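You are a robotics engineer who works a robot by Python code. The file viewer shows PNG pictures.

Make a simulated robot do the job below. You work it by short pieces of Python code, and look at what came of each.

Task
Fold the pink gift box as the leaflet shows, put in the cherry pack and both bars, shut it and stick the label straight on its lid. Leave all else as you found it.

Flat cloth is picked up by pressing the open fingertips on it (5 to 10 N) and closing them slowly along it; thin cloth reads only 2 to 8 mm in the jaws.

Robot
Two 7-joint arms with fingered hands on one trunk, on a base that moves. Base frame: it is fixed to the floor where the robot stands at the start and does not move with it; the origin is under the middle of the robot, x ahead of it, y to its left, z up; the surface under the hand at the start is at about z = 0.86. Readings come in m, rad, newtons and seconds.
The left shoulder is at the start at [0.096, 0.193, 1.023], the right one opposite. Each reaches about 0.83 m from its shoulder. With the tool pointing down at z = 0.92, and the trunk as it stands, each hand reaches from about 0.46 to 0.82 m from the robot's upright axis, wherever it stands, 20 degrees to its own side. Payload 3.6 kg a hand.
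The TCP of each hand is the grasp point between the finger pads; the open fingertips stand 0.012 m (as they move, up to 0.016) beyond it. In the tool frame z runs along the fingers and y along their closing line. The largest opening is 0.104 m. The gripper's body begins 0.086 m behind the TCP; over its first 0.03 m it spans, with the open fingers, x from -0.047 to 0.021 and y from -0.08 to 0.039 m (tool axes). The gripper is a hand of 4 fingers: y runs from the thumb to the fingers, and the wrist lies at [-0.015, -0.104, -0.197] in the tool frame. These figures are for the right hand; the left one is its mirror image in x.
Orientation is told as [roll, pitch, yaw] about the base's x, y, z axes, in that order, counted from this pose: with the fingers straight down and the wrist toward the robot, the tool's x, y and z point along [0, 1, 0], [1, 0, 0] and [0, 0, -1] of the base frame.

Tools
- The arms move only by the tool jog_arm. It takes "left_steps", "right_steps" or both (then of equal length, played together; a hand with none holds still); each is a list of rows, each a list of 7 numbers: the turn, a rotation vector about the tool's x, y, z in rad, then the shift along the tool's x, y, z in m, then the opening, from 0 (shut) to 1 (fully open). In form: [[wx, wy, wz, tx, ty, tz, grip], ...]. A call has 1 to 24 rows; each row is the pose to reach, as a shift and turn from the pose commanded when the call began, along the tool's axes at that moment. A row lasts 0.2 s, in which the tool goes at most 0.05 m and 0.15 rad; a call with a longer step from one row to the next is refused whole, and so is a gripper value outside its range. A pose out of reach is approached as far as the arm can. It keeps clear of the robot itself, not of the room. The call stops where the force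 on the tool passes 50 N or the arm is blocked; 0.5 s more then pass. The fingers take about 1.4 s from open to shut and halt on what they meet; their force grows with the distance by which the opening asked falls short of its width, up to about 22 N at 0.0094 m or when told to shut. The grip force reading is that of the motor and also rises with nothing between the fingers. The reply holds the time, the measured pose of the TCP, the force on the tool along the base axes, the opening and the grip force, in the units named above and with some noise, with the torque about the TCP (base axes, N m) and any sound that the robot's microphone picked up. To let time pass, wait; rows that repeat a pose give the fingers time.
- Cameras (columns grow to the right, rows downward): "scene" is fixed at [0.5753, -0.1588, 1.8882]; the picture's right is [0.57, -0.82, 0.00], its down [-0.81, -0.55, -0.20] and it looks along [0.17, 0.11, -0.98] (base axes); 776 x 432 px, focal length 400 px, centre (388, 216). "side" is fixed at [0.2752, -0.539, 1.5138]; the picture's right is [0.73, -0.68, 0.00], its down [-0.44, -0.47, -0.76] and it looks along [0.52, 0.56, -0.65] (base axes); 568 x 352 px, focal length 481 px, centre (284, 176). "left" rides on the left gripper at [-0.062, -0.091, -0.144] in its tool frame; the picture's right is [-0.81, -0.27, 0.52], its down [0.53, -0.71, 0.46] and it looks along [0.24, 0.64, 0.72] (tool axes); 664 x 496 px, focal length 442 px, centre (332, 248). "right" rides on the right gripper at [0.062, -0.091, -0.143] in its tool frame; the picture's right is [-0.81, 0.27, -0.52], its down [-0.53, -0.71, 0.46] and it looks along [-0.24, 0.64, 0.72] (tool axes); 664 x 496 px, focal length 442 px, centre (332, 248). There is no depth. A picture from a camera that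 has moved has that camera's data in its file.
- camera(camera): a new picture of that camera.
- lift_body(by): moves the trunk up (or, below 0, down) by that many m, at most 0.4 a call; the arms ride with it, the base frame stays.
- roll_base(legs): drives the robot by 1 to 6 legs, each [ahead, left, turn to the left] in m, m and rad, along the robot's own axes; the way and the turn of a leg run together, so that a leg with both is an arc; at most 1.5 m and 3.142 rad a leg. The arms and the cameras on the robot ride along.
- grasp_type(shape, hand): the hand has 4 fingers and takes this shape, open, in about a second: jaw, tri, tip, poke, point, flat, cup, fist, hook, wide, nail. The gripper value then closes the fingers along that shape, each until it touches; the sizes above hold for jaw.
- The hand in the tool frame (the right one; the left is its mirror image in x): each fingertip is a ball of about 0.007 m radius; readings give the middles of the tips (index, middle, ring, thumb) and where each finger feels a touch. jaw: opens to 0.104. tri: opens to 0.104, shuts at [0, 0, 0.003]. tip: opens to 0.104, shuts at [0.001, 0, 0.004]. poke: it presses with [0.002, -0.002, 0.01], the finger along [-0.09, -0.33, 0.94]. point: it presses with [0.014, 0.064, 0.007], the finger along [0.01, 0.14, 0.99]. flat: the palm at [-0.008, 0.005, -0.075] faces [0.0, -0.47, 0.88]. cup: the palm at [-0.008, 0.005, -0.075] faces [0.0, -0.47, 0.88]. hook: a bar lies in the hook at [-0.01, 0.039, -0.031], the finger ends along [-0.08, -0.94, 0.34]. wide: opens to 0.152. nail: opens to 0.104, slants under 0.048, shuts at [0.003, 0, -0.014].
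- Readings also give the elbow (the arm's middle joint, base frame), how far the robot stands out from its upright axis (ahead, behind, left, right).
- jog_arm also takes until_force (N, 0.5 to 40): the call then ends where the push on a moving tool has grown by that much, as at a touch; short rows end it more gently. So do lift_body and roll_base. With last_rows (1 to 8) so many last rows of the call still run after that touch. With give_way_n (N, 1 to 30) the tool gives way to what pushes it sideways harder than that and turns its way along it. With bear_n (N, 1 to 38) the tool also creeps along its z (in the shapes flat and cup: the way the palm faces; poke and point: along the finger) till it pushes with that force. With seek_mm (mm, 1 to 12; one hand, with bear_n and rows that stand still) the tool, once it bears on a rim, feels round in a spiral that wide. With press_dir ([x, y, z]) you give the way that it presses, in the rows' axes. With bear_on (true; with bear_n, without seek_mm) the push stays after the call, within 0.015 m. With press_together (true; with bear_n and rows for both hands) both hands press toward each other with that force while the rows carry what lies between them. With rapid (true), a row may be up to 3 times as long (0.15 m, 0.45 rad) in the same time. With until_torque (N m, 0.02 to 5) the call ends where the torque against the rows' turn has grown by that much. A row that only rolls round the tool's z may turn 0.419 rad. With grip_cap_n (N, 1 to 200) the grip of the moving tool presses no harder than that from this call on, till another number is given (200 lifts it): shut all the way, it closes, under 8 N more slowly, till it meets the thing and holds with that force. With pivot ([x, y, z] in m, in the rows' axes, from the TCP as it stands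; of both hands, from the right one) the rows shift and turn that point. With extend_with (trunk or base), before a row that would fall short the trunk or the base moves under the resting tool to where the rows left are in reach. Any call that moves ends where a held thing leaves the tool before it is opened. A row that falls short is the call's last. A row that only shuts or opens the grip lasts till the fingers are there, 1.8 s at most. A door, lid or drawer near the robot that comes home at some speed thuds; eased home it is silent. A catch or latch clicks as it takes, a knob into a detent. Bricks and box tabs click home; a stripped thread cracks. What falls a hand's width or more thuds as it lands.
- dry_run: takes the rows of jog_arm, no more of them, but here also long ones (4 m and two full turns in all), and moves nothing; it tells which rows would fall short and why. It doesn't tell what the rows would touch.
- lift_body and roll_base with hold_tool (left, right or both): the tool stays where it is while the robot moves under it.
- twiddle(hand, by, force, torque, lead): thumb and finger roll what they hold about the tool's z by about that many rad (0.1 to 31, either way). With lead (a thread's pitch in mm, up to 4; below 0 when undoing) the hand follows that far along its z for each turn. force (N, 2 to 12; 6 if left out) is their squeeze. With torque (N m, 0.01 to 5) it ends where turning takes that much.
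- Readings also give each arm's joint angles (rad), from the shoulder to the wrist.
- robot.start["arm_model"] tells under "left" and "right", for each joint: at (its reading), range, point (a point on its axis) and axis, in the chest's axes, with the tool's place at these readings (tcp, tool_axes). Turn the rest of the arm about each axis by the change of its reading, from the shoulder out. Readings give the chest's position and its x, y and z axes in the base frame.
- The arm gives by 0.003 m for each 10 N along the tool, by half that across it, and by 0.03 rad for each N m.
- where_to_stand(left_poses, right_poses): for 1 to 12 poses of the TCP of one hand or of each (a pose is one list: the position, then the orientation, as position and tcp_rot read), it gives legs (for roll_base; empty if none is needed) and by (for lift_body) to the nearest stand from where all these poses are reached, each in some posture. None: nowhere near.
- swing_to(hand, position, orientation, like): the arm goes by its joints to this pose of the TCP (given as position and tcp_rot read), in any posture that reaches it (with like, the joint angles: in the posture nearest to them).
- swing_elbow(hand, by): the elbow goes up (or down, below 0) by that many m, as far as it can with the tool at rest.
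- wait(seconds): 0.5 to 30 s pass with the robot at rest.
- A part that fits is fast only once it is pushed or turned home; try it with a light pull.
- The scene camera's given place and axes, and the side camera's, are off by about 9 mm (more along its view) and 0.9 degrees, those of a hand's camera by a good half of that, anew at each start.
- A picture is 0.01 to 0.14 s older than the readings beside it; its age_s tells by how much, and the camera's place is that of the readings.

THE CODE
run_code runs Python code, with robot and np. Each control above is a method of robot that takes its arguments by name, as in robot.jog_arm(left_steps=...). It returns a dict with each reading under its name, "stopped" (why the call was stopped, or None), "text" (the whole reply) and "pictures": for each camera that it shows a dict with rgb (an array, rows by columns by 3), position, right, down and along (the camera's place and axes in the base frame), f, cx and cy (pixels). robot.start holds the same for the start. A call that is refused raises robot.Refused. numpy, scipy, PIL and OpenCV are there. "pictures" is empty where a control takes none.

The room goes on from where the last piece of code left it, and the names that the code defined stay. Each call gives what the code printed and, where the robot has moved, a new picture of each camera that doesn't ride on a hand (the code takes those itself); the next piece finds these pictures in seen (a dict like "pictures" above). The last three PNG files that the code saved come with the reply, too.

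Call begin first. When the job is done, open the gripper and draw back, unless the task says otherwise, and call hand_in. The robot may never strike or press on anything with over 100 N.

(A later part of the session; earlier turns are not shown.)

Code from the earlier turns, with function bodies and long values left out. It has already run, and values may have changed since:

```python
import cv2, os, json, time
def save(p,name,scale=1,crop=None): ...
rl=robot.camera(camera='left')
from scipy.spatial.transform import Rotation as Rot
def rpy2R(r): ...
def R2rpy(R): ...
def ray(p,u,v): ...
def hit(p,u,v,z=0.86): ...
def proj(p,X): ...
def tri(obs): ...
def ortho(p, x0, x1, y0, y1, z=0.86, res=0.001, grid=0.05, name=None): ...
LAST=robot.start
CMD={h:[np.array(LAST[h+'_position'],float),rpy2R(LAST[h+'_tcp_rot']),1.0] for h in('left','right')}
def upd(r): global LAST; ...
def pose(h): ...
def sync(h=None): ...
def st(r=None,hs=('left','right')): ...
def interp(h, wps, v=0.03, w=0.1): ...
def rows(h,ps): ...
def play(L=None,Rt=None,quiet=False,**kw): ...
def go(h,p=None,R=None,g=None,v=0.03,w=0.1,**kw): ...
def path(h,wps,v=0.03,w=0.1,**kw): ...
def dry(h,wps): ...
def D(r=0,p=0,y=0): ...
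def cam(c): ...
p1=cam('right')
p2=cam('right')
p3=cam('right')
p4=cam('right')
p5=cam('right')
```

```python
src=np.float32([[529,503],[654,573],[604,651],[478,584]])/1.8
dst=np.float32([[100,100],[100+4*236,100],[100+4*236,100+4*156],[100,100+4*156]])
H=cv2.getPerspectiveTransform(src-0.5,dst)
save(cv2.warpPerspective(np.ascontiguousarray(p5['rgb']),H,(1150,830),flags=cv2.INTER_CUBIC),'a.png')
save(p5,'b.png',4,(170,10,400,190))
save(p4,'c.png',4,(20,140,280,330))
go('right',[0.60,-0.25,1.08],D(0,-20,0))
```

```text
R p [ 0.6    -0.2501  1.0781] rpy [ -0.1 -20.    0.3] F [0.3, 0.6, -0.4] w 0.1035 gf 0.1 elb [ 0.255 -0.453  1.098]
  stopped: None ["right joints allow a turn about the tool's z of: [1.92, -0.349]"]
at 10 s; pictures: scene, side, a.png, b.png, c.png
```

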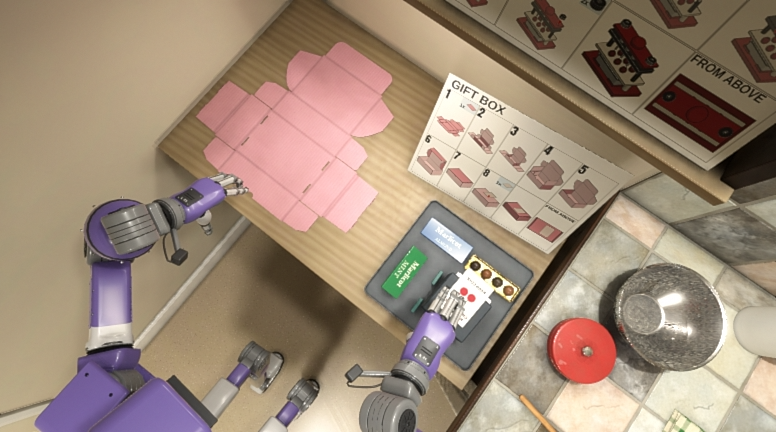

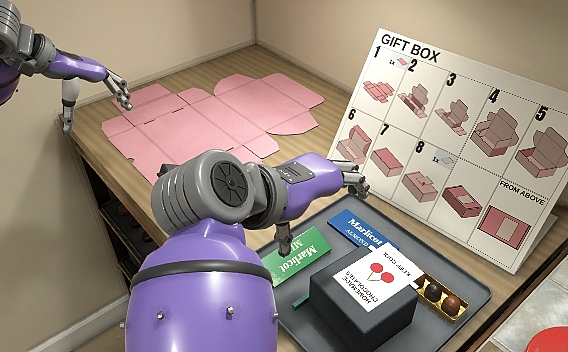

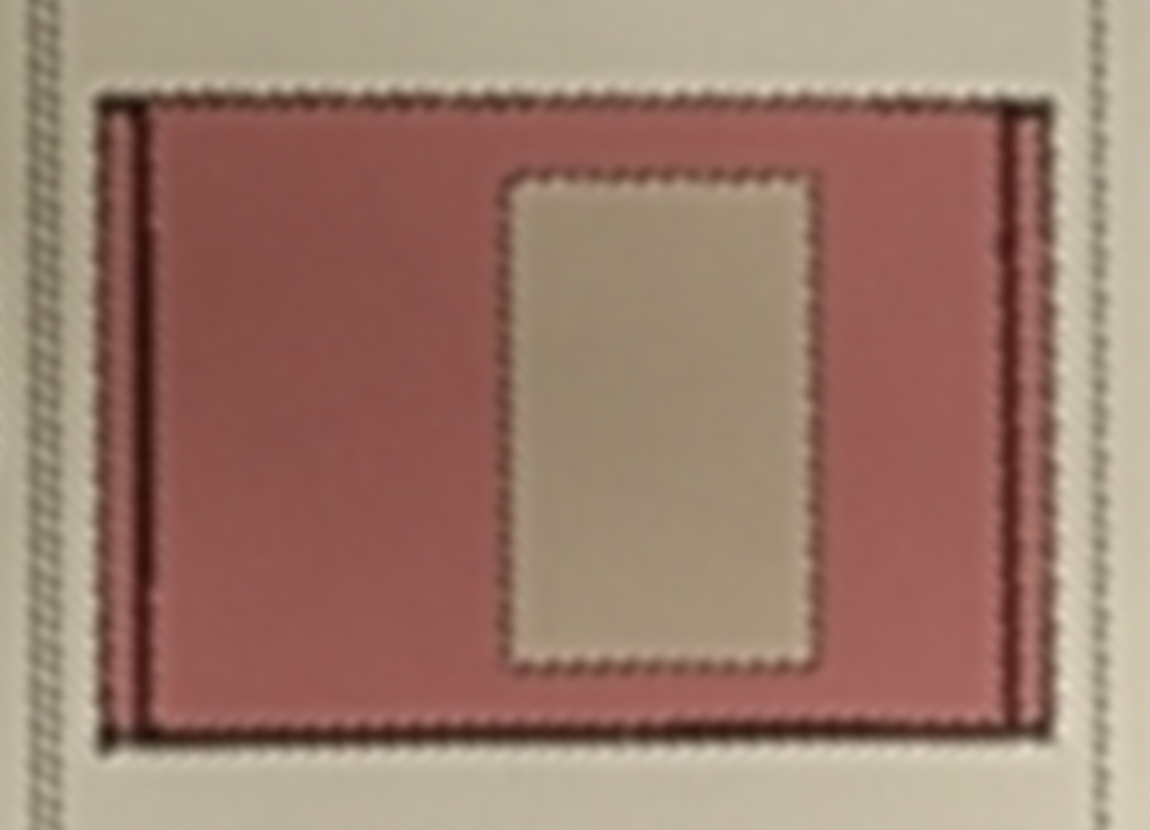

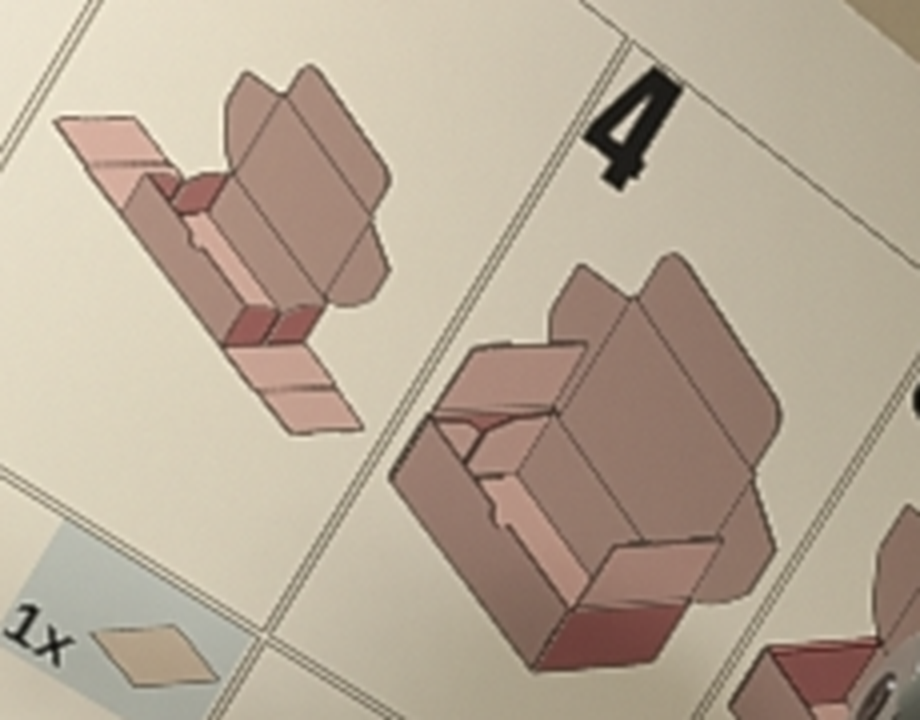

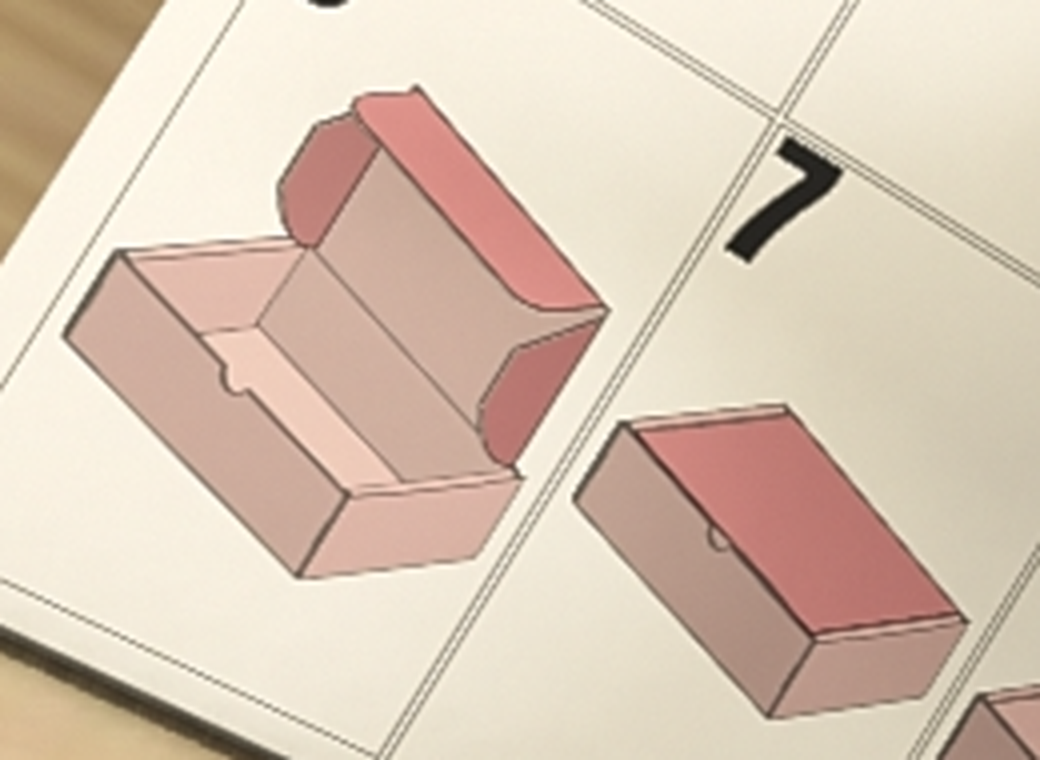

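```python
from scipy.optimize import least_squares
AM=robot.start['arm_model']
def chest(r=None):
    r=r or LAST
    return np.array(r['chest position'],float),np.array(r['chest axes'],float).T
def rodr(a,t):
    K=np.array([[0,-a[2],a[1]],[a[2],0,-a[0]],[-a[1],a[0],0]]);return np.eye(3)+np.sin(t)*K+(1-np.cos(t))*K@K
AMn={h:dict(at=np.array(AM[h]['at']),rng=np.array(AM[h]['range']),pt=np.array(AM[h]['point']),ax=np.array([np.array(a)/np.linalg.norm(a) for a in AM[h]['axis']]),tcp=np.array(AM[h]['tcp']),T=np.array(AM[h]['tool_axes']).T) for h in AM}
def fk(h,q,ch=None):
    m=AMn[h];c,C=ch or chest();R=C.copy();t=c.copy();pts=[];axs=[]
    for i in range(7):
        pts.append(R@m['pt'][i]+t);axs.append(R@m['ax'][i])
        Ri=rodr(m['ax'][i],q[i]-m['at'][i]);t=t+R@(m['pt'][i]-Ri@m['pt'][i]);R=R@Ri
    return R@m['tcp']+t,R@m['T'],np.array(pts),np.array(axs)
def ik(h,p,R,q0=None,ch=None,wq=0.002,margin=0.03):
    m=AMn[h];q0=np.array(LAST[h+'_joint angles'] if q0 is None else q0,float)
    lo=m['rng'][:,0]+margin;hi=m['rng'][:,1]-margin
    def f(q):
        a,b,_,_=fk(h,q,ch);return np.r_[a-p,0.3*Rot.from_matrix(R.T@b).as_rotvec(),wq*(q-q0)]
    s=least_squares(f,np.clip(q0,lo+1e-4,hi-1e-4),bounds=(lo,hi),xtol=1e-6,ftol=1e-7,max_nfev=60)
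    e=f(s.x);return s.x,np.linalg.norm(e[:3]),np.linalg.norm(e[3:6])/0.3
for h in('left','right'):
    a,b,P,A=fk(h,LAST[h+'_joint angles']);print(a-pose(h)[0],np.degrees(R2rpy(b)),LAST[h+'_joint angles']);print(P);print((P[5:]-a)@b,A[5:]@b)
print(LAST['text'])
```

```text
[ 0.0011 -0.0011  0.0011] [-0.0852 -0.1912  0.078 ] [2.051, 0.834, -0.581, 1.918, 1.155, -2.012, 0.726]
[[0.0974 0.124  1.0177]
 [0.0974 0.192  1.0177]
 [0.1594 0.2613 1.0073]
 [0.3198 0.4123 1.0052]
 [0.3693 0.3738 1.0787]
 [0.4244 0.2565 1.2256]
 [0.4576 0.2565 1.1817]]
[[ 0.015  -0.1045 -0.1973]
 [ 0.015  -0.0714 -0.1533]] [[-0.7478 -0.5302  0.3996]
 [ 0.     -0.6018 -0.7986]]
[ 0.0007 -0.0002  0.0005] [ -0.0829 -20.0418   0.3103] [2.677, 1.063, -1.447, 1.866, -1.922, 1.316, -2.314]
[[ 0.0974 -0.1252  1.0176]
 [ 0.0974 -0.1932  1.0176]
 [ 0.1381 -0.275   1.0379]
 [ 0.2544 -0.4518  1.0995]
 [ 0.3246 -0.4061  1.1476]
 [ 0.4351 -0.2658  1.2281]
 [ 0.4812 -0.2657  1.1982]]
[[-0.0149 -0.1044 -0.1972]
 [-0.0149 -0.0713 -0.1533]] [[ 0.6766 -0.5881  0.443 ]
 [-0.      0.6018  0.7986]]
t: 9.8
left_position: [0.5285, 0.2424, 1.0276]
left_tcp_rot: [0.001, -0.001, 0.0]
left_contact_force: [0.2, 0.3, 0.8]
left_torque: [-0.01, -0.01, 0.01]
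left_grip_width: 0.1038
left_grip_force: 0.0
left_shape: jaw
left_fingertips: [[-0.0059, 0.0576, 0.003], [0.0107, 0.0595, 0.0044], [0.0276, 0.0601, 0.0005], [0.0, -0.0594, 0.0016]]
left_joint angles: [2.051, 0.834, -0.581, 1.918, 1.155, -2.012, 0.726]
left_elbow: [0.3243, 0.411, 1.0041]
right_position: [0.6, -0.2501, 1.0781]
right_tcp_rot: [-0.002, -0.349, 0.006]
right_contact_force: [0.3, 0.6, -0.4]
right_torque: [0.03, 0.0, 0.06]
right_grip_width: 0.1035
right_grip_force: 0.1
right_shape: jaw
right_fingertips: [[0.0061, 0.0587, 0.0027], [-0.0104, 0.0591, 0.003], [-0.0276, 0.0597, 0.0006], [0.0011, -0.0591, 0.002]]
right_joint angles: [2.677, 1.063, -1.447, 1.866, -1.922, 1.316, -2.314]
right_elbow: [0.2554, -0.453, 1.0981]
right joints allow a turn about the tool's z of: [1.92, -0.349]
trunk travel left (down, up): [-0.245, 0.291]
robot x, y, heading: [0.0011, -0.0014, 0.006]
stands out: [0.669, 0.292, 0.492, 0.52]
chest position: [0.0814, -0.0006, 1.0297]
chest axes: [[0.7984, 0.0, -0.6021], [0.0, 1.0, 0.0001], [0.6021, 0.0, 0.7984]]
at 10 s; pictures: none, as the robot has not moved
```

```python
for p,R in [([0.46,0.30,0.90],D(0,-45,0)),([0.46,0.25,0.88],D(0,-45,0))]:
    q,e1,e2=ik('left',np.array(p),R);print(q,e1,e2,fk('left',q)[2][[3,5]])
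    dry('left',[([0.46,0.25,1.0],D(0,-20,0)),(p,R)])
for p,R in [([0.46,0.05,0.89],D(0,-45,10)),([0.46,0.0,0.89],D(0,-45,20))]:
    q,e1,e2=ik('right',np.array(p),R);print(q,e1,e2,fk('right',q)[2][[3,5]])
    dry('right',[([0.48,-0.05,1.05],D(0,-30,10)),(p,R)])
```

```text
[ 2.4582  1.9115 -2.0404  2.4833 -0.1127 -0.5284  1.5233] 0.038401787238259454 0.07203101598667952 [[0.0231 0.4948 0.9859]
 [0.2754 0.3562 0.955 ]]
left hand would fall short: row 2 (row 2: joint 4 at its end (1 is at the shoulder); short by 0.106 m and 0.419 rad; the last pose is in reach with the trunk moved by 0.1 m; with extend_with the robot looks for a place from which the rows are in reach)
left fingertips at the last pose, as now bent (base frame): [[0.503, 0.293, 0.939], [0.505, 0.31, 0.939], [0.503, 0.327, 0.942], [0.42, 0.299, 0.857]]
[ 0.5192  0.2344  0.4485  2.4833  0.6501 -0.9833 -0.1304] 0.05767155350760992 0.09066048660234509 [[0.0854 0.2768 0.7163]
 [0.2919 0.312  0.916 ]]
left hand would fall short: row 2 (row 2: joint 4 at its end (1 is at the shoulder); short by 0.115 m and 0.419 rad; the last pose is in reach with the trunk moved by 0.1 m; with extend_with the robot looks for a place from which the rows are in reach)
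left fingertips at the last pose, as now bent (base frame): [[0.503, 0.243, 0.919], [0.505, 0.26, 0.919], [0.503, 0.277, 0.922], [0.42, 0.249, 0.837]]
[ 2.5625  0.1013 -2.0701  2.4683 -2.8323  1.9648 -0.8851] 5.862544615082138e-05 0.00027658169617362355 [[ 0.3966 -0.1993  1.1106]
 [ 0.2526 -0.0016  0.9557]]
right hand would fall short: row 2 (row 2: joint 4 at its end (1 is at the shoulder); short by 0.137 m and 0.192 rad; another posture of the arm reaches the last pose; with extend_with the robot looks for a place from which the rows are in reach)
right fingertips at the last pose, as now bent (base frame): [[0.502, 0.062, 0.928], [0.506, 0.046, 0.928], [0.506, 0.028, 0.93], [0.421, 0.041, 0.846]]
[ 2.9371 -0.0621 -2.4414  2.4833 -2.8323  1.6359 -0.4465] 0.03988261556007906 0.07766783766858727 [[ 0.3453 -0.1551  1.2056]
 [ 0.2822 -0.04    0.9475]]
right hand would fall short: row 2 (row 2: joint 4 at its end (1 is at the shoulder); short by 0.135 m and 0.262 rad; the last pose is in reach with the trunk moved by 0.1 m; with extend_with the robot looks for a place from which the rows are in reach)
right fingertips at the last pose, as now bent (base frame): [[0.499, 0.019, 0.928], [0.506, 0.004, 0.928], [0.509, -0.013, 0.931], [0.422, -0.015, 0.846]]
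at 10 s; pictures: scene, side
```

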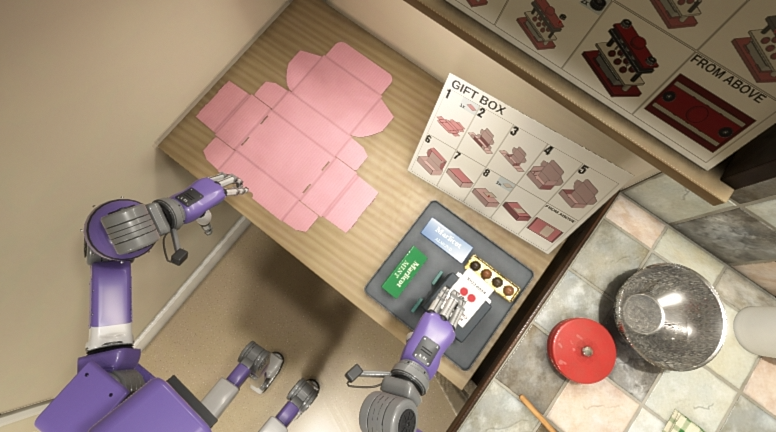

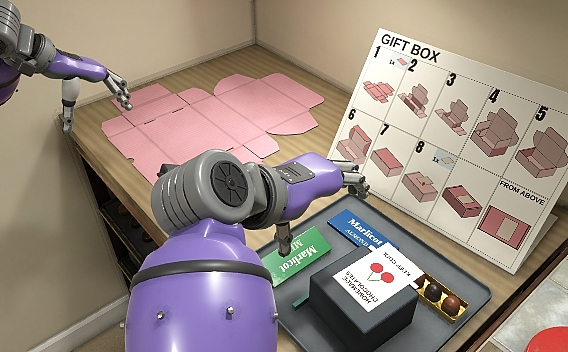

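```python
CH={0.0:chest()}
r=upd(robot.lift_body(by=0.1));sync();st();CH[0.1]=chest();print(CH[0.1],r['trunk travel left (down, up)'])
r=upd(robot.lift_body(by=0.1));sync();st();CH[0.2]=chest();print(CH[0.2],r['trunk travel left (down, up)'])
print(r['text'])
```

```text
L p [0.5283 0.2425 1.1264] rpy [ 0.1 -0.3  0. ] F [-0.8, -0.7, -0.4] w 0.1038 gf 0.0 elb [0.308 0.402 1.1  ]
R p [ 0.6016 -0.2513  1.177 ] rpy [  0.  -20.1   0.3] F [0.3, -0.1, 0.2] w 0.1035 gf 0.1 elb [ 0.277 -0.434  1.153]
(array([0.062 , 0.0004, 1.1251]), array([[ 0.8496,  0.    ,  0.5274],
       [ 0.    ,  1.    ,  0.    ],
       [-0.5274,  0.    ,  0.8496]])) [-0.345, 0.191]
L p [0.5289 0.2417 1.2265] rpy [ 0.  -0.1  0. ] F [0.4, 0.3, 0.7] w 0.1038 gf 0.0 elb [0.303 0.39  1.196]
R p [ 0.6011 -0.251   1.2785] rpy [  0.1 -20.1   0.3] F [-0.1, -0.9, -0.5] w 0.1035 gf 0.1 elb [ 0.269 -0.424  1.251]
(array([0.042 , 0.0005, 1.2217]), array([[ 0.9133,  0.    ,  0.4074],
       [ 0.    ,  1.    ,  0.    ],
       [-0.4074,  0.    ,  0.9133]])) [-0.445, 0.091]
t: 13.3
left_position: [0.5289, 0.2417, 1.2265]
left_tcp_rot: [0.0, -0.002, 0.0]
left_contact_force: [0.4, 0.3, 0.7]
left_torque: [0.01, -0.03, -0.02]
left_grip_width: 0.1038
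left_grip_force: 0.0
left_shape: jaw
left_fingertips: [[-0.0059, 0.0576, 0.003], [0.0107, 0.0595, 0.0044], [0.0276, 0.0601, 0.0005], [0.0, -0.0594, 0.0016]]
left_joint angles: [1.822, 0.733, -0.562, 1.768, 1.028, -2.005, 0.609]
left_elbow: [0.3028, 0.3898, 1.1958]
right_position: [0.6011, -0.251, 1.2785]
right_tcp_rot: [0.002, -0.35, 0.005]
right_contact_force: [-0.1, -0.9, -0.5]
right_torque: [-0.02, -0.03, 0.0]
right_grip_width: 0.1035
right_grip_force: 0.1
right_shape: jaw
right_fingertips: [[0.0061, 0.0587, 0.0027], [-0.0104, 0.0591, 0.003], [-0.0276, 0.0597, 0.0006], [0.0011, -0.0591, 0.002]]
right_joint angles: [2.082, 0.902, -0.974, 1.705, -2.098, 1.473, -2.482]
right_elbow: [0.2694, -0.4238, 1.2507]
trunk travel left (down, up): [-0.445, 0.091]
robot x, y, heading: [0.0011, -0.0014, 0.006]
stands out: [0.669, 0.26, 0.468, 0.499]
chest position: [0.042, 0.0005, 1.2217]
chest axes: [[0.9133, 0.0, -0.4074], [0.0, 1.0, 0.0], [0.4074, 0.0, 0.9133]]
at 13 s; pictures: scene, side
```

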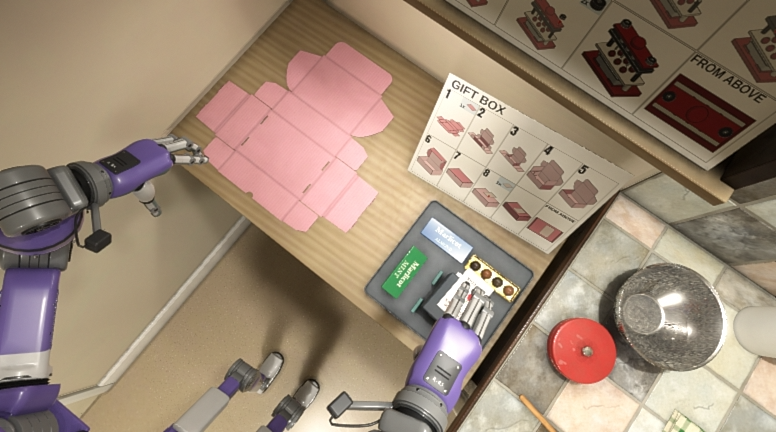

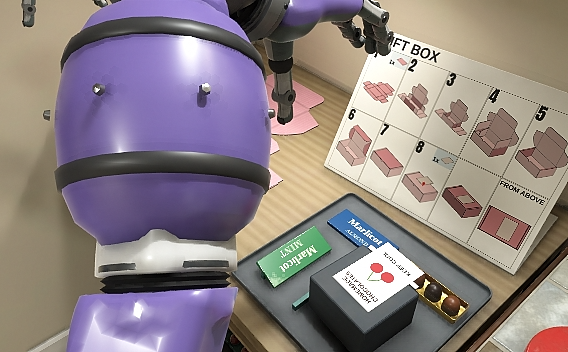

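```python
sc0=seen['scene']
go('right',[0.50,-0.30,1.05],D(0,-20,0))
go('left',[0.48,0.28,1.0],D(0,-30,0))
pl0=cam('left')
dry('left',[([0.47,0.30,0.89],D(0,-42,0))])
q,e1,e2=ik('left',np.array([0.47,0.30,0.89]),D(0,-42,0));print(q,e1,e2,fk('left',q)[2][[3,5]])
save(pl0,'a.png',1.8)
```

```text
R p [ 0.4995 -0.3004  1.0518] rpy [ -0.4 -19.9  -0.2] F [-0.1, -0.2, -0.4] w 0.1035 gf 0.1 elb [ 0.112 -0.501  1.198]
  stopped: None ["right joints allow a turn about the tool's z of: [5.585, -0.524]"]
L p [0.4781 0.2798 1.0019] rpy [  0.2 -30.1  -0.1] F [1.2, 1.0, -0.2] w 0.1038 gf 0.1 elb [0.078 0.495 1.134]
  stopped: None ["left joints allow a turn about the tool's z of: [5.585, -2.094]"]
every row is in reach
left fingertips at the last pose, as now bent (base frame): [[0.515, 0.294, 0.927], [0.516, 0.311, 0.927], [0.514, 0.328, 0.931], [0.427, 0.3, 0.85]]
[-0.0261  0.7829 -0.0383  2.1298 -0.5277 -0.4325  1.2469] 2.6593220348213625e-05 0.000134624278825776 [[-0.0099  0.4124  1.0018]
 [ 0.2604  0.3149  0.9667]]
at 18 s; pictures: scene, side, a.png
```

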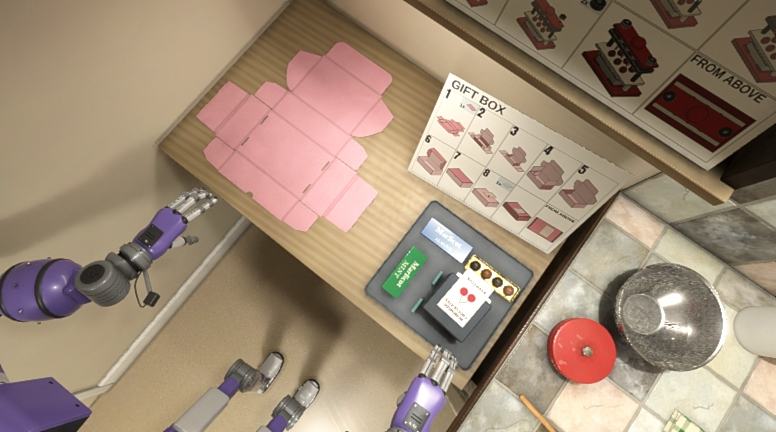

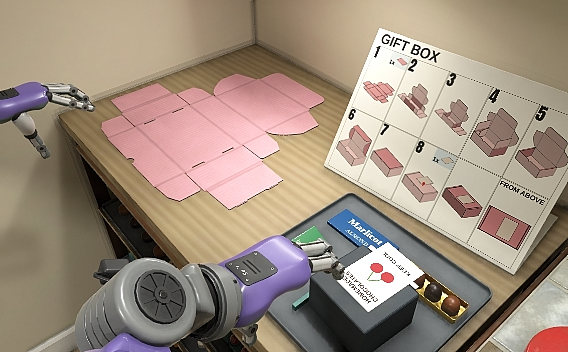

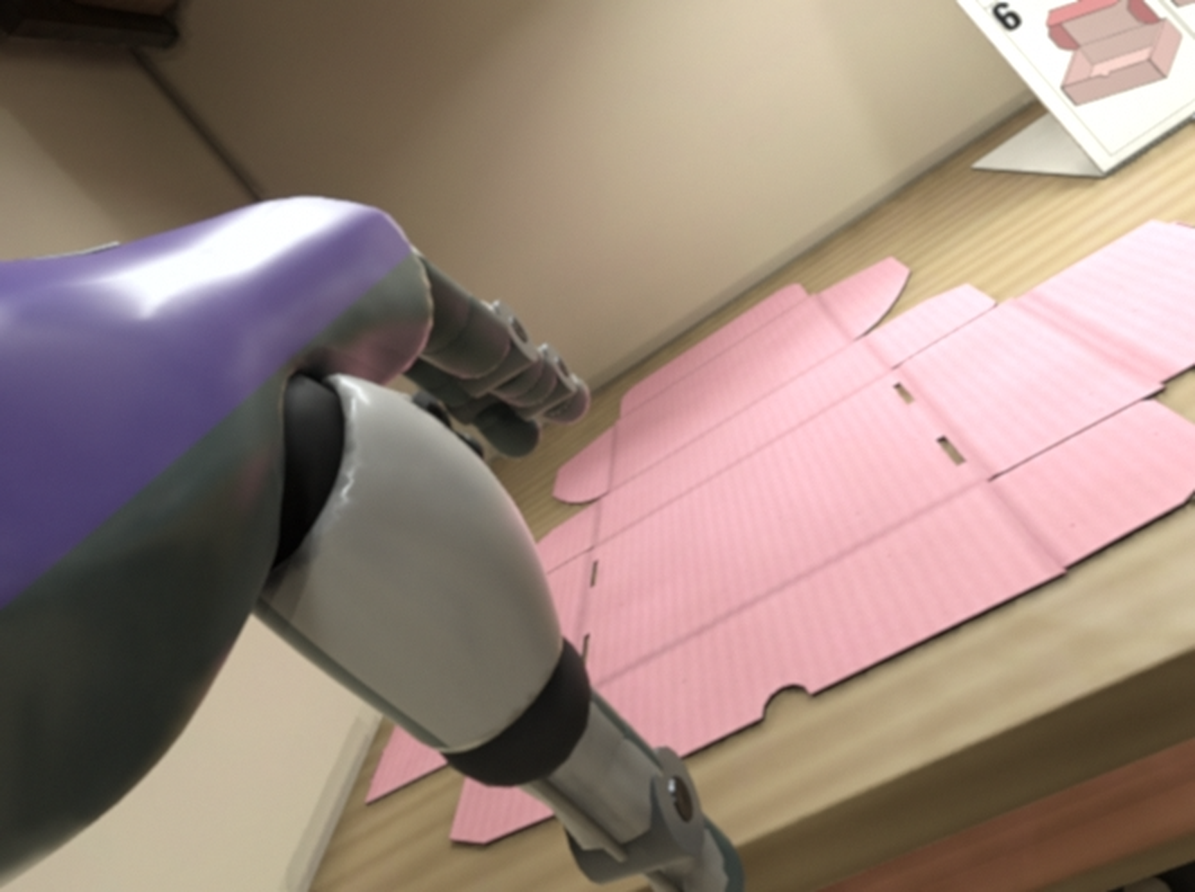

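```python
s=seen['scene']
print(LAST['stands out'])
for uv in [(250,214),(100,378),(175,296)]: print('baseboard top',hit(s,*uv,z=0.1))
for uv in [(252,222),(108,385)]: print('baseboard foot',hit(s,*uv,z=0.0))
for uv in [(159,148),(294,0),(462,387),(446,430),(470,410),(616,195)]: print('table',hit(s,*uv,z=0.86))
ortho(s,-0.3,1.3,-1.0,0.9,z=0.0,res=0.002,grid=0.1,name='a.png')
ortho(s,0.0,1.3,-1.0,0.8,z=0.86,res=0.002,grid=0.1,name='b.png')
```

```text
[0.568, 0.26, 0.569, 0.569]
baseboard top [0.5306 0.576  0.1   ]
baseboard top [-0.3819  0.6566  0.1   ]
baseboard top [0.0557 0.6179 0.1   ]
baseboard foot [0.5026 0.5847 0.    ]
baseboard foot [-0.4371  0.6529  0.    ]
table [0.5535 0.5825 0.86  ]
table [1.1309 0.5599 0.86  ]
table [ 0.5042 -0.4242  0.86  ]
table [ 0.4021 -0.4441  0.86  ]
table [ 0.4715 -0.4676  0.86  ]
table [ 1.1402 -0.5054  0.86  ]
at 18 s; pictures: a.png, b.png
```

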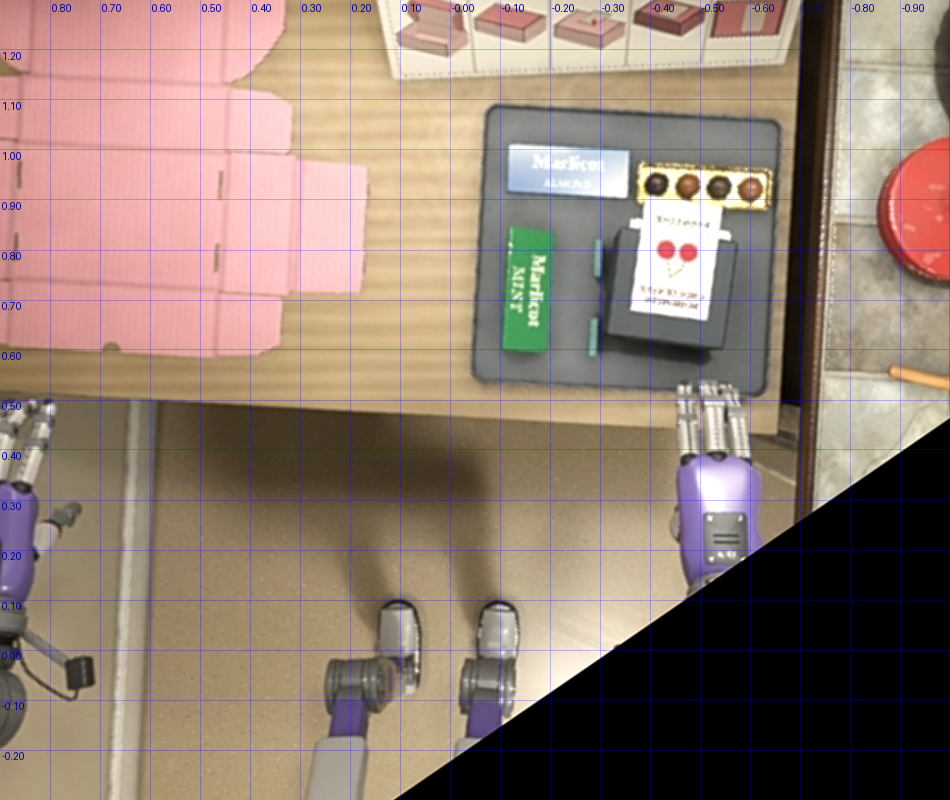

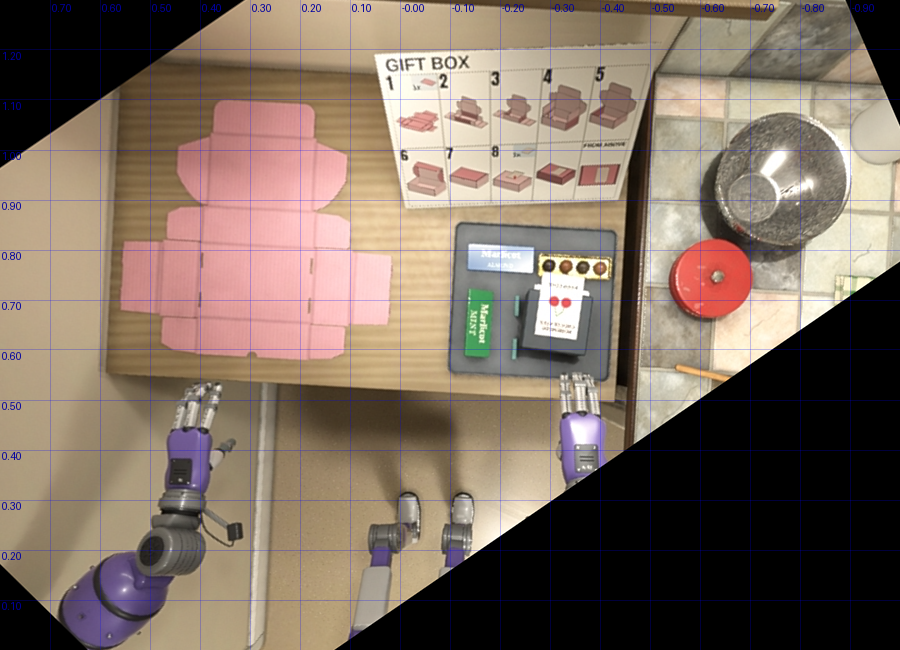

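```python
CAL=[('scene',seen['scene']),('side',seen['side']),('left',pl0),('left',rl['pictures']['left'])]
for p,R in [([0.62,0.33,1.10],D(0,-5,0)),([0.68,0.30,1.05],D(0,-10,-30)),([0.60,0.30,1.02],D(0,-20,20)),([0.70,0.36,1.02],D(0,-5,-10)),([0.56,0.20,1.12],D(0,-10,10))]:
    go('left',p,R);robot.wait(seconds=0.5);CAL.append(('left',cam('left')))
go('left',[0.52,0.36,1.08],D(0,-15,0))
for p,R in [([0.60,-0.05,1.10],D(0,-15,20)),([0.66,0.10,1.08],D(0,-10,30)),([0.62,0.12,1.0],D(0,-25,20)),([0.68,0.05,1.0],D(0,-15,50)),([0.60,0.08,1.12],D(0,-10,5))]:
    go('right',p,R);robot.wait(seconds=0.5);CAL.append(('right',cam('right')))
go('right',[0.55,-0.10,1.05],D(0,-15,10))
ims=[np.array(ortho(p,0.5,1.15,-0.05,0.6,z=0.862,res=0.002,grid=0)) for c,p in CAL]
ims+= [ims[0]*0]*(15-len(ims))
save(np.vstack([np.hstack(ims[i:i+5]) for i in(0,5,10)]),'a.png')
```

```text
L p [0.6201 0.3276 1.1008] rpy [ 0.  -4.6  0.1] F [-0.2, 0.5, -0.4] w 0.1038 gf 0.0 elb [0.262 0.417 1.14 ]
  stopped: None ["left joints allow a turn about the tool's z of: [1.396, -2.094]"]
L p [0.6795 0.2988 1.049 ] rpy [  0.   -9.8 -30.3] F [0.3, 0.3, -1.0] w 0.1038 gf 0.1 elb [0.297 0.379 1.132]
  stopped: None ["left joints allow a turn about the tool's z of: [0.524, -2.269]"]
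L p [0.5977 0.3001 1.0222] rpy [ -0.3 -20.1  20.5] F [0.1, -0.1, -1.0] w 0.1038 gf 0.0 elb [0.22  0.409 1.059]
  stopped: None ["left joints allow a turn about the tool's z of: [3.665, -3.142]"]
L p [0.6985 0.3606 1.0215] rpy [ -0.2  -4.6 -10.1] F [0.2, 0.5, -0.2] w 0.1038 gf 0.0 elb [0.306 0.368 1.139]
  stopped: None ["left joints allow a turn about the tool's z of: [0.349, -1.571]"]
L p [0.5601 0.2001 1.1201] rpy [ -0.1 -10.   10.3] F [1.0, -0.3, 0.0] w 0.1038 gf 0.0 elb [0.294 0.378 1.12 ]
  stopped: None ["left joints allow a turn about the tool's z of: [3.491, -2.443]"]
L p [0.5196 0.3606 1.0796] rpy [ -0.1 -15.2  -0.1] F [0.1, -0.3, -0.3] w 0.1038 gf 0.0 elb [0.117 0.496 1.162]
  stopped: None ["left joints allow a turn about the tool's z of: [3.316, -2.443]"]
R p [ 0.6003 -0.0509  1.0999] rpy [ -0.2 -14.7  19.9] F [-0.3, 0.2, 0.8] w 0.1035 gf 0.0 elb [ 0.325 -0.354  1.173]
  stopped: None ["right joints allow a turn about the tool's z of: [2.618, -0.524]"]
R p [0.6609 0.099  1.081 ] rpy [-0.4 -9.7 29.9] F [-0.4, -0.6, 0.5] w 0.1035 gf 0.0 elb [ 0.372 -0.2    1.194]
  stopped: None ["right joints allow a turn about the tool's z of: [1.222, -0.175]"]
R p [0.6207 0.1187 0.9988] rpy [ -0.1 -25.1  19.7] F [1.0, -0.2, 0.3] w 0.1035 gf 0.1 elb [ 0.355 -0.226  1.118]
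  stopped: None ["right joints allow a turn about the tool's z of: [1.571, -0.698]"]
R p [0.6805 0.0476 1.001 ] rpy [ -0.1 -14.6  49.8] F [-0.1, 0.7, -0.1] w 0.1036 gf 0.0 elb [ 0.362 -0.195  1.292]
  stopped: None ["right joints allow a turn about the tool's z of: [0.0, -0.524]"]
!! off by [ 0.0636 -0.0271 -0.0978]
R p [0.6636 0.0529 1.0222] rpy [  1.3 -15.6  41.8] F [0.1, 0.0, -0.1] w 0.1036 gf 0.1 elb [ 0.352 -0.2    1.329]
  stopped: None ['right hand out of reach, approached as far as the arm can: row 2 (row 2: joint 3, 5 at its end (1 is at the shoulder); short by 0.01 m and 0.07 rad)', "right joints allow a turn about the tool's z of: [0.0, -0.873]"]
R p [ 0.55   -0.0995  1.0489] rpy [  0.3 -15.1   9.8] F [0.1, 0.2, -0.9] w 0.1036 gf 0.1 elb [ 0.284 -0.382  1.309]
  stopped: None ["right joints allow a turn about the tool's z of: [5.411, -0.698]"]
at 44 s; pictures: scene, side, a.png
```

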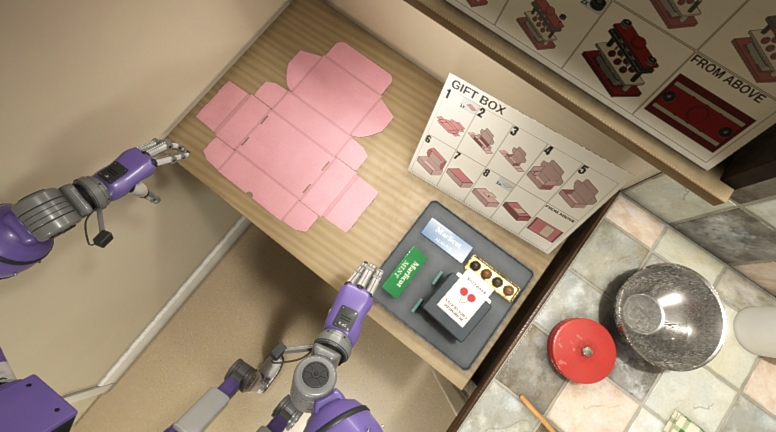

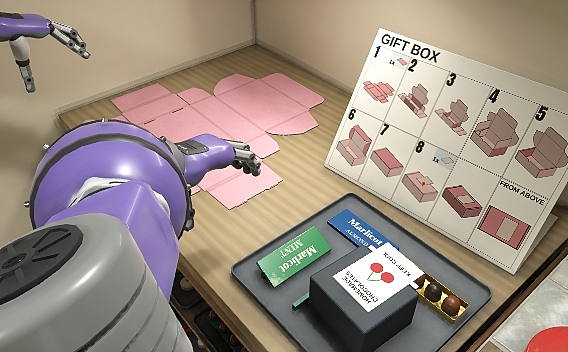

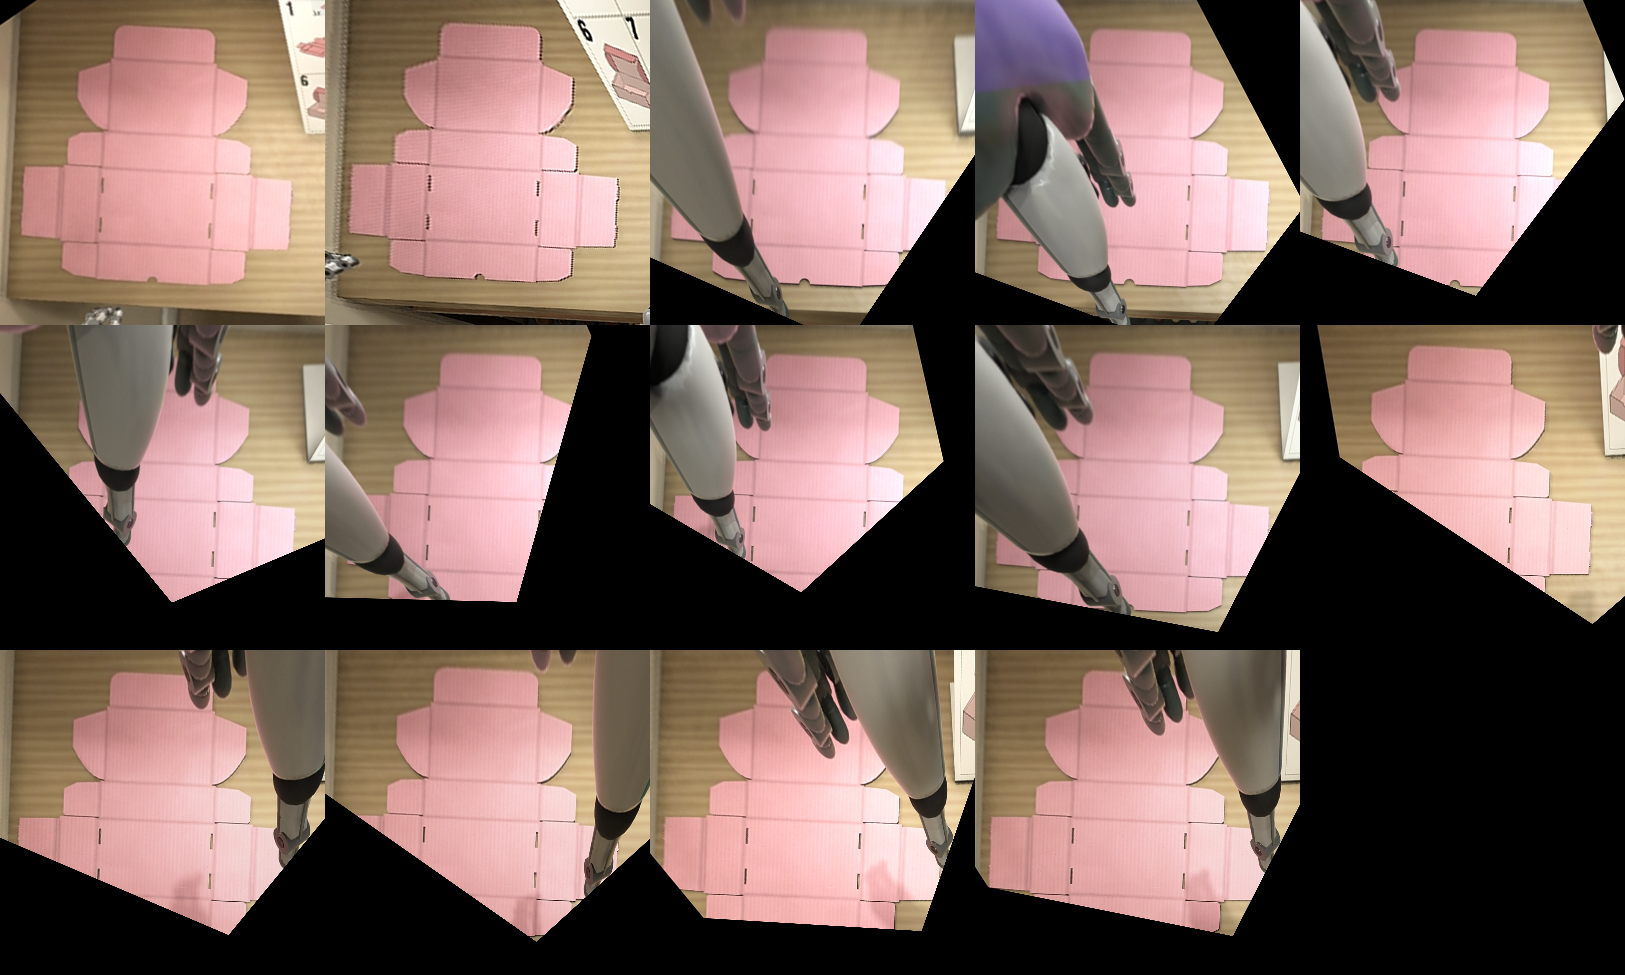

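```python
def pink(a):
    a=np.asarray(a).astype(np.float32);return np.clip((a[...,2]-a[...,1])/(a.sum(-1)+30)*3+0.17,0,0.16)/0.16
X0,X1,Y0,Y1=0.5,1.17,-0.05,0.62
O=[np.array(ortho(p,X0,X1,Y0,Y1,z=0.862,res=0.001,grid=0)) for c,p in CAL]
Pk=[pink(o) for o in O]
feat=[(1.093,0.368),(1.085,0.178),(1.033,0.377),(1.022,0.17),(1.008,0.443),(0.99,0.107),(0.889,0.39),(0.878,0.172),(0.878,0.46),(0.862,0.105),(0.817,0.553),(0.68,0.56),(0.787,0.018),(0.65,0.024),(0.78,0.397),(0.70,0.401),(0.768,0.178),(0.688,0.182),(0.608,0.472),(0.59,0.116),(0.595,0.297)]
obs=[];w=20;S=20
for j,(x,y) in enumerate(feat):
    r0,c0=int(round((X1-x)*1000)),int(round((Y1-y)*1000));T=Pk[0][r0-w:r0+w+1,c0-w:c0+w+1]
    for i in range(len(CAL)):
        A=Pk[i][r0-w-S:r0+w+S+1,c0-w-S:c0+w+S+1]
        m=cv2.matchTemplate(A,T,cv2.TM_CCOEFF_NORMED);_,mx,_,(a,b)=cv2.minMaxLoc(m)
        if mx<(0.6 if 14<=j<=17 else 0.93) or not(0<a<2*S and 0<b<2*S): continue
        if O[i][r0+b-S-w:r0+b-S+w,c0+a-S-w:c0+a-S+w].max(-1).min()<15: continue
        da=0.5*(m[b,a-1]-m[b,a+1])/(m[b,a-1]-2*m[b,a]+m[b,a+1]);db=0.5*(m[b-1,a]-m[b+1,a])/(m[b-1,a]-2*m[b,a]+m[b+1,a])
        P=np.array([X1-(r0+b-S+db)/1000,Y1-(c0+a-S+da)/1000,0.862]);obs.append((i,j,proj(CAL[i][1],P)))
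print(len(obs),np.bincount([o[0] for o in obs]))
names=['scene','side','left','right']
def corr(p,v):
    M=np.array([p['right'],p['down'],p['along']]).T;M2=M@Rot.from_rotvec(v[3:6]).as_matrix()
    q=dict(p);q['position']=np.array(p['position'])+M@v[:3];q['right'],q['down'],q['along']=M2.T;return q
def res(x,full=True):
    cv={n:x[6*k:6*k+6] for k,n in enumerate(names)};z=x[24];F=x[25:25+2*len(feat)].reshape(-1,2);dv=x[25+2*len(feat):].reshape(-1,3)
    ps=[corr(p,cv[c]+np.r_[0,0,0,dv[i]]) for i,(c,p) in enumerate(CAL)]
    e=np.concatenate([(proj(ps[i],np.r_[F[j],z])-uv)/0.7 for i,j,uv in obs])
    if not full: return e
    pr=np.concatenate([cv[n]/np.r_[[0.006 if k<2 else 0.0035]*3,[0.01 if k<2 else 0.006]*3] for k,n in enumerate(names)])
    return np.r_[e,pr,dv.ravel()/0.0015]
x0=np.r_[np.zeros(24),0.862,np.array(feat).ravel(),np.zeros(3*len(CAL))]
sol=least_squares(res,x0,loss='soft_l1',x_scale=0.003)
print(sol.x[:24].reshape(4,6),sol.x[24],np.median(abs(res(sol.x,False)))*0.7)
CV={n:sol.x[6*k:6*k+6] for k,n in enumerate(names)}
```

```text
175 [21 21 14 13 11  6 10  8 10 12 13 12 12 12]
[[ 0.0045  0.002  -0.0012 -0.0022 -0.0059 -0.0068]
 [ 0.0015  0.0024 -0.0074 -0.0014 -0.0102 -0.0002]
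 [ 0.0005  0.0027  0.0023  0.001  -0.004   0.0012]
 [-0.0029  0.0013  0.0006 -0.007  -0.0014  0.    ]] 0.862752122235299 0.15928636306331612
at 44 s; pictures: none, as the robot has not moved
```

```python
def cam(c): return corr(robot.camera(camera=c)['pictures'][c],CV[c])
CALc=[(c,corr(p,CV[c])) for c,p in CAL]
ortho(CALc[8][1],0.56,0.92,0.0,0.58,z=0.8627,res=0.0004,grid=0.02,name='a.png')
ortho(CALc[13][1],0.64,1.12,0.08,0.58,z=0.8627,res=0.0004,grid=0.02,name='b.png')
ortho(CALc[3][1],0.56,0.92,0.0,0.36,z=0.8627,res=0.0003,grid=0.02,name='c.png')
print(sol.x[25:25+2*len(feat)].reshape(-1,2))
```

```text
[[1.0842 0.3691]
 [1.0768 0.1787]
 [1.024  0.3776]
 [1.0146 0.1705]
 [0.9995 0.4442]
 [0.9833 0.1073]
 [0.8811 0.392 ]
 [0.871  0.1687]
 [0.8695 0.4606]
 [0.8561 0.1047]
 [0.8081 0.5534]
 [0.67   0.56  ]
 [0.7822 0.0173]
 [0.6451 0.022 ]
 [0.7716 0.3957]
 [0.6915 0.3994]
 [0.7614 0.1769]
 [0.682  0.1803]
 [0.5995 0.4712]
 [0.5846 0.1136]
 [0.5872 0.2947]]
at 44 s; pictures: a.png, b.png, c.png
```

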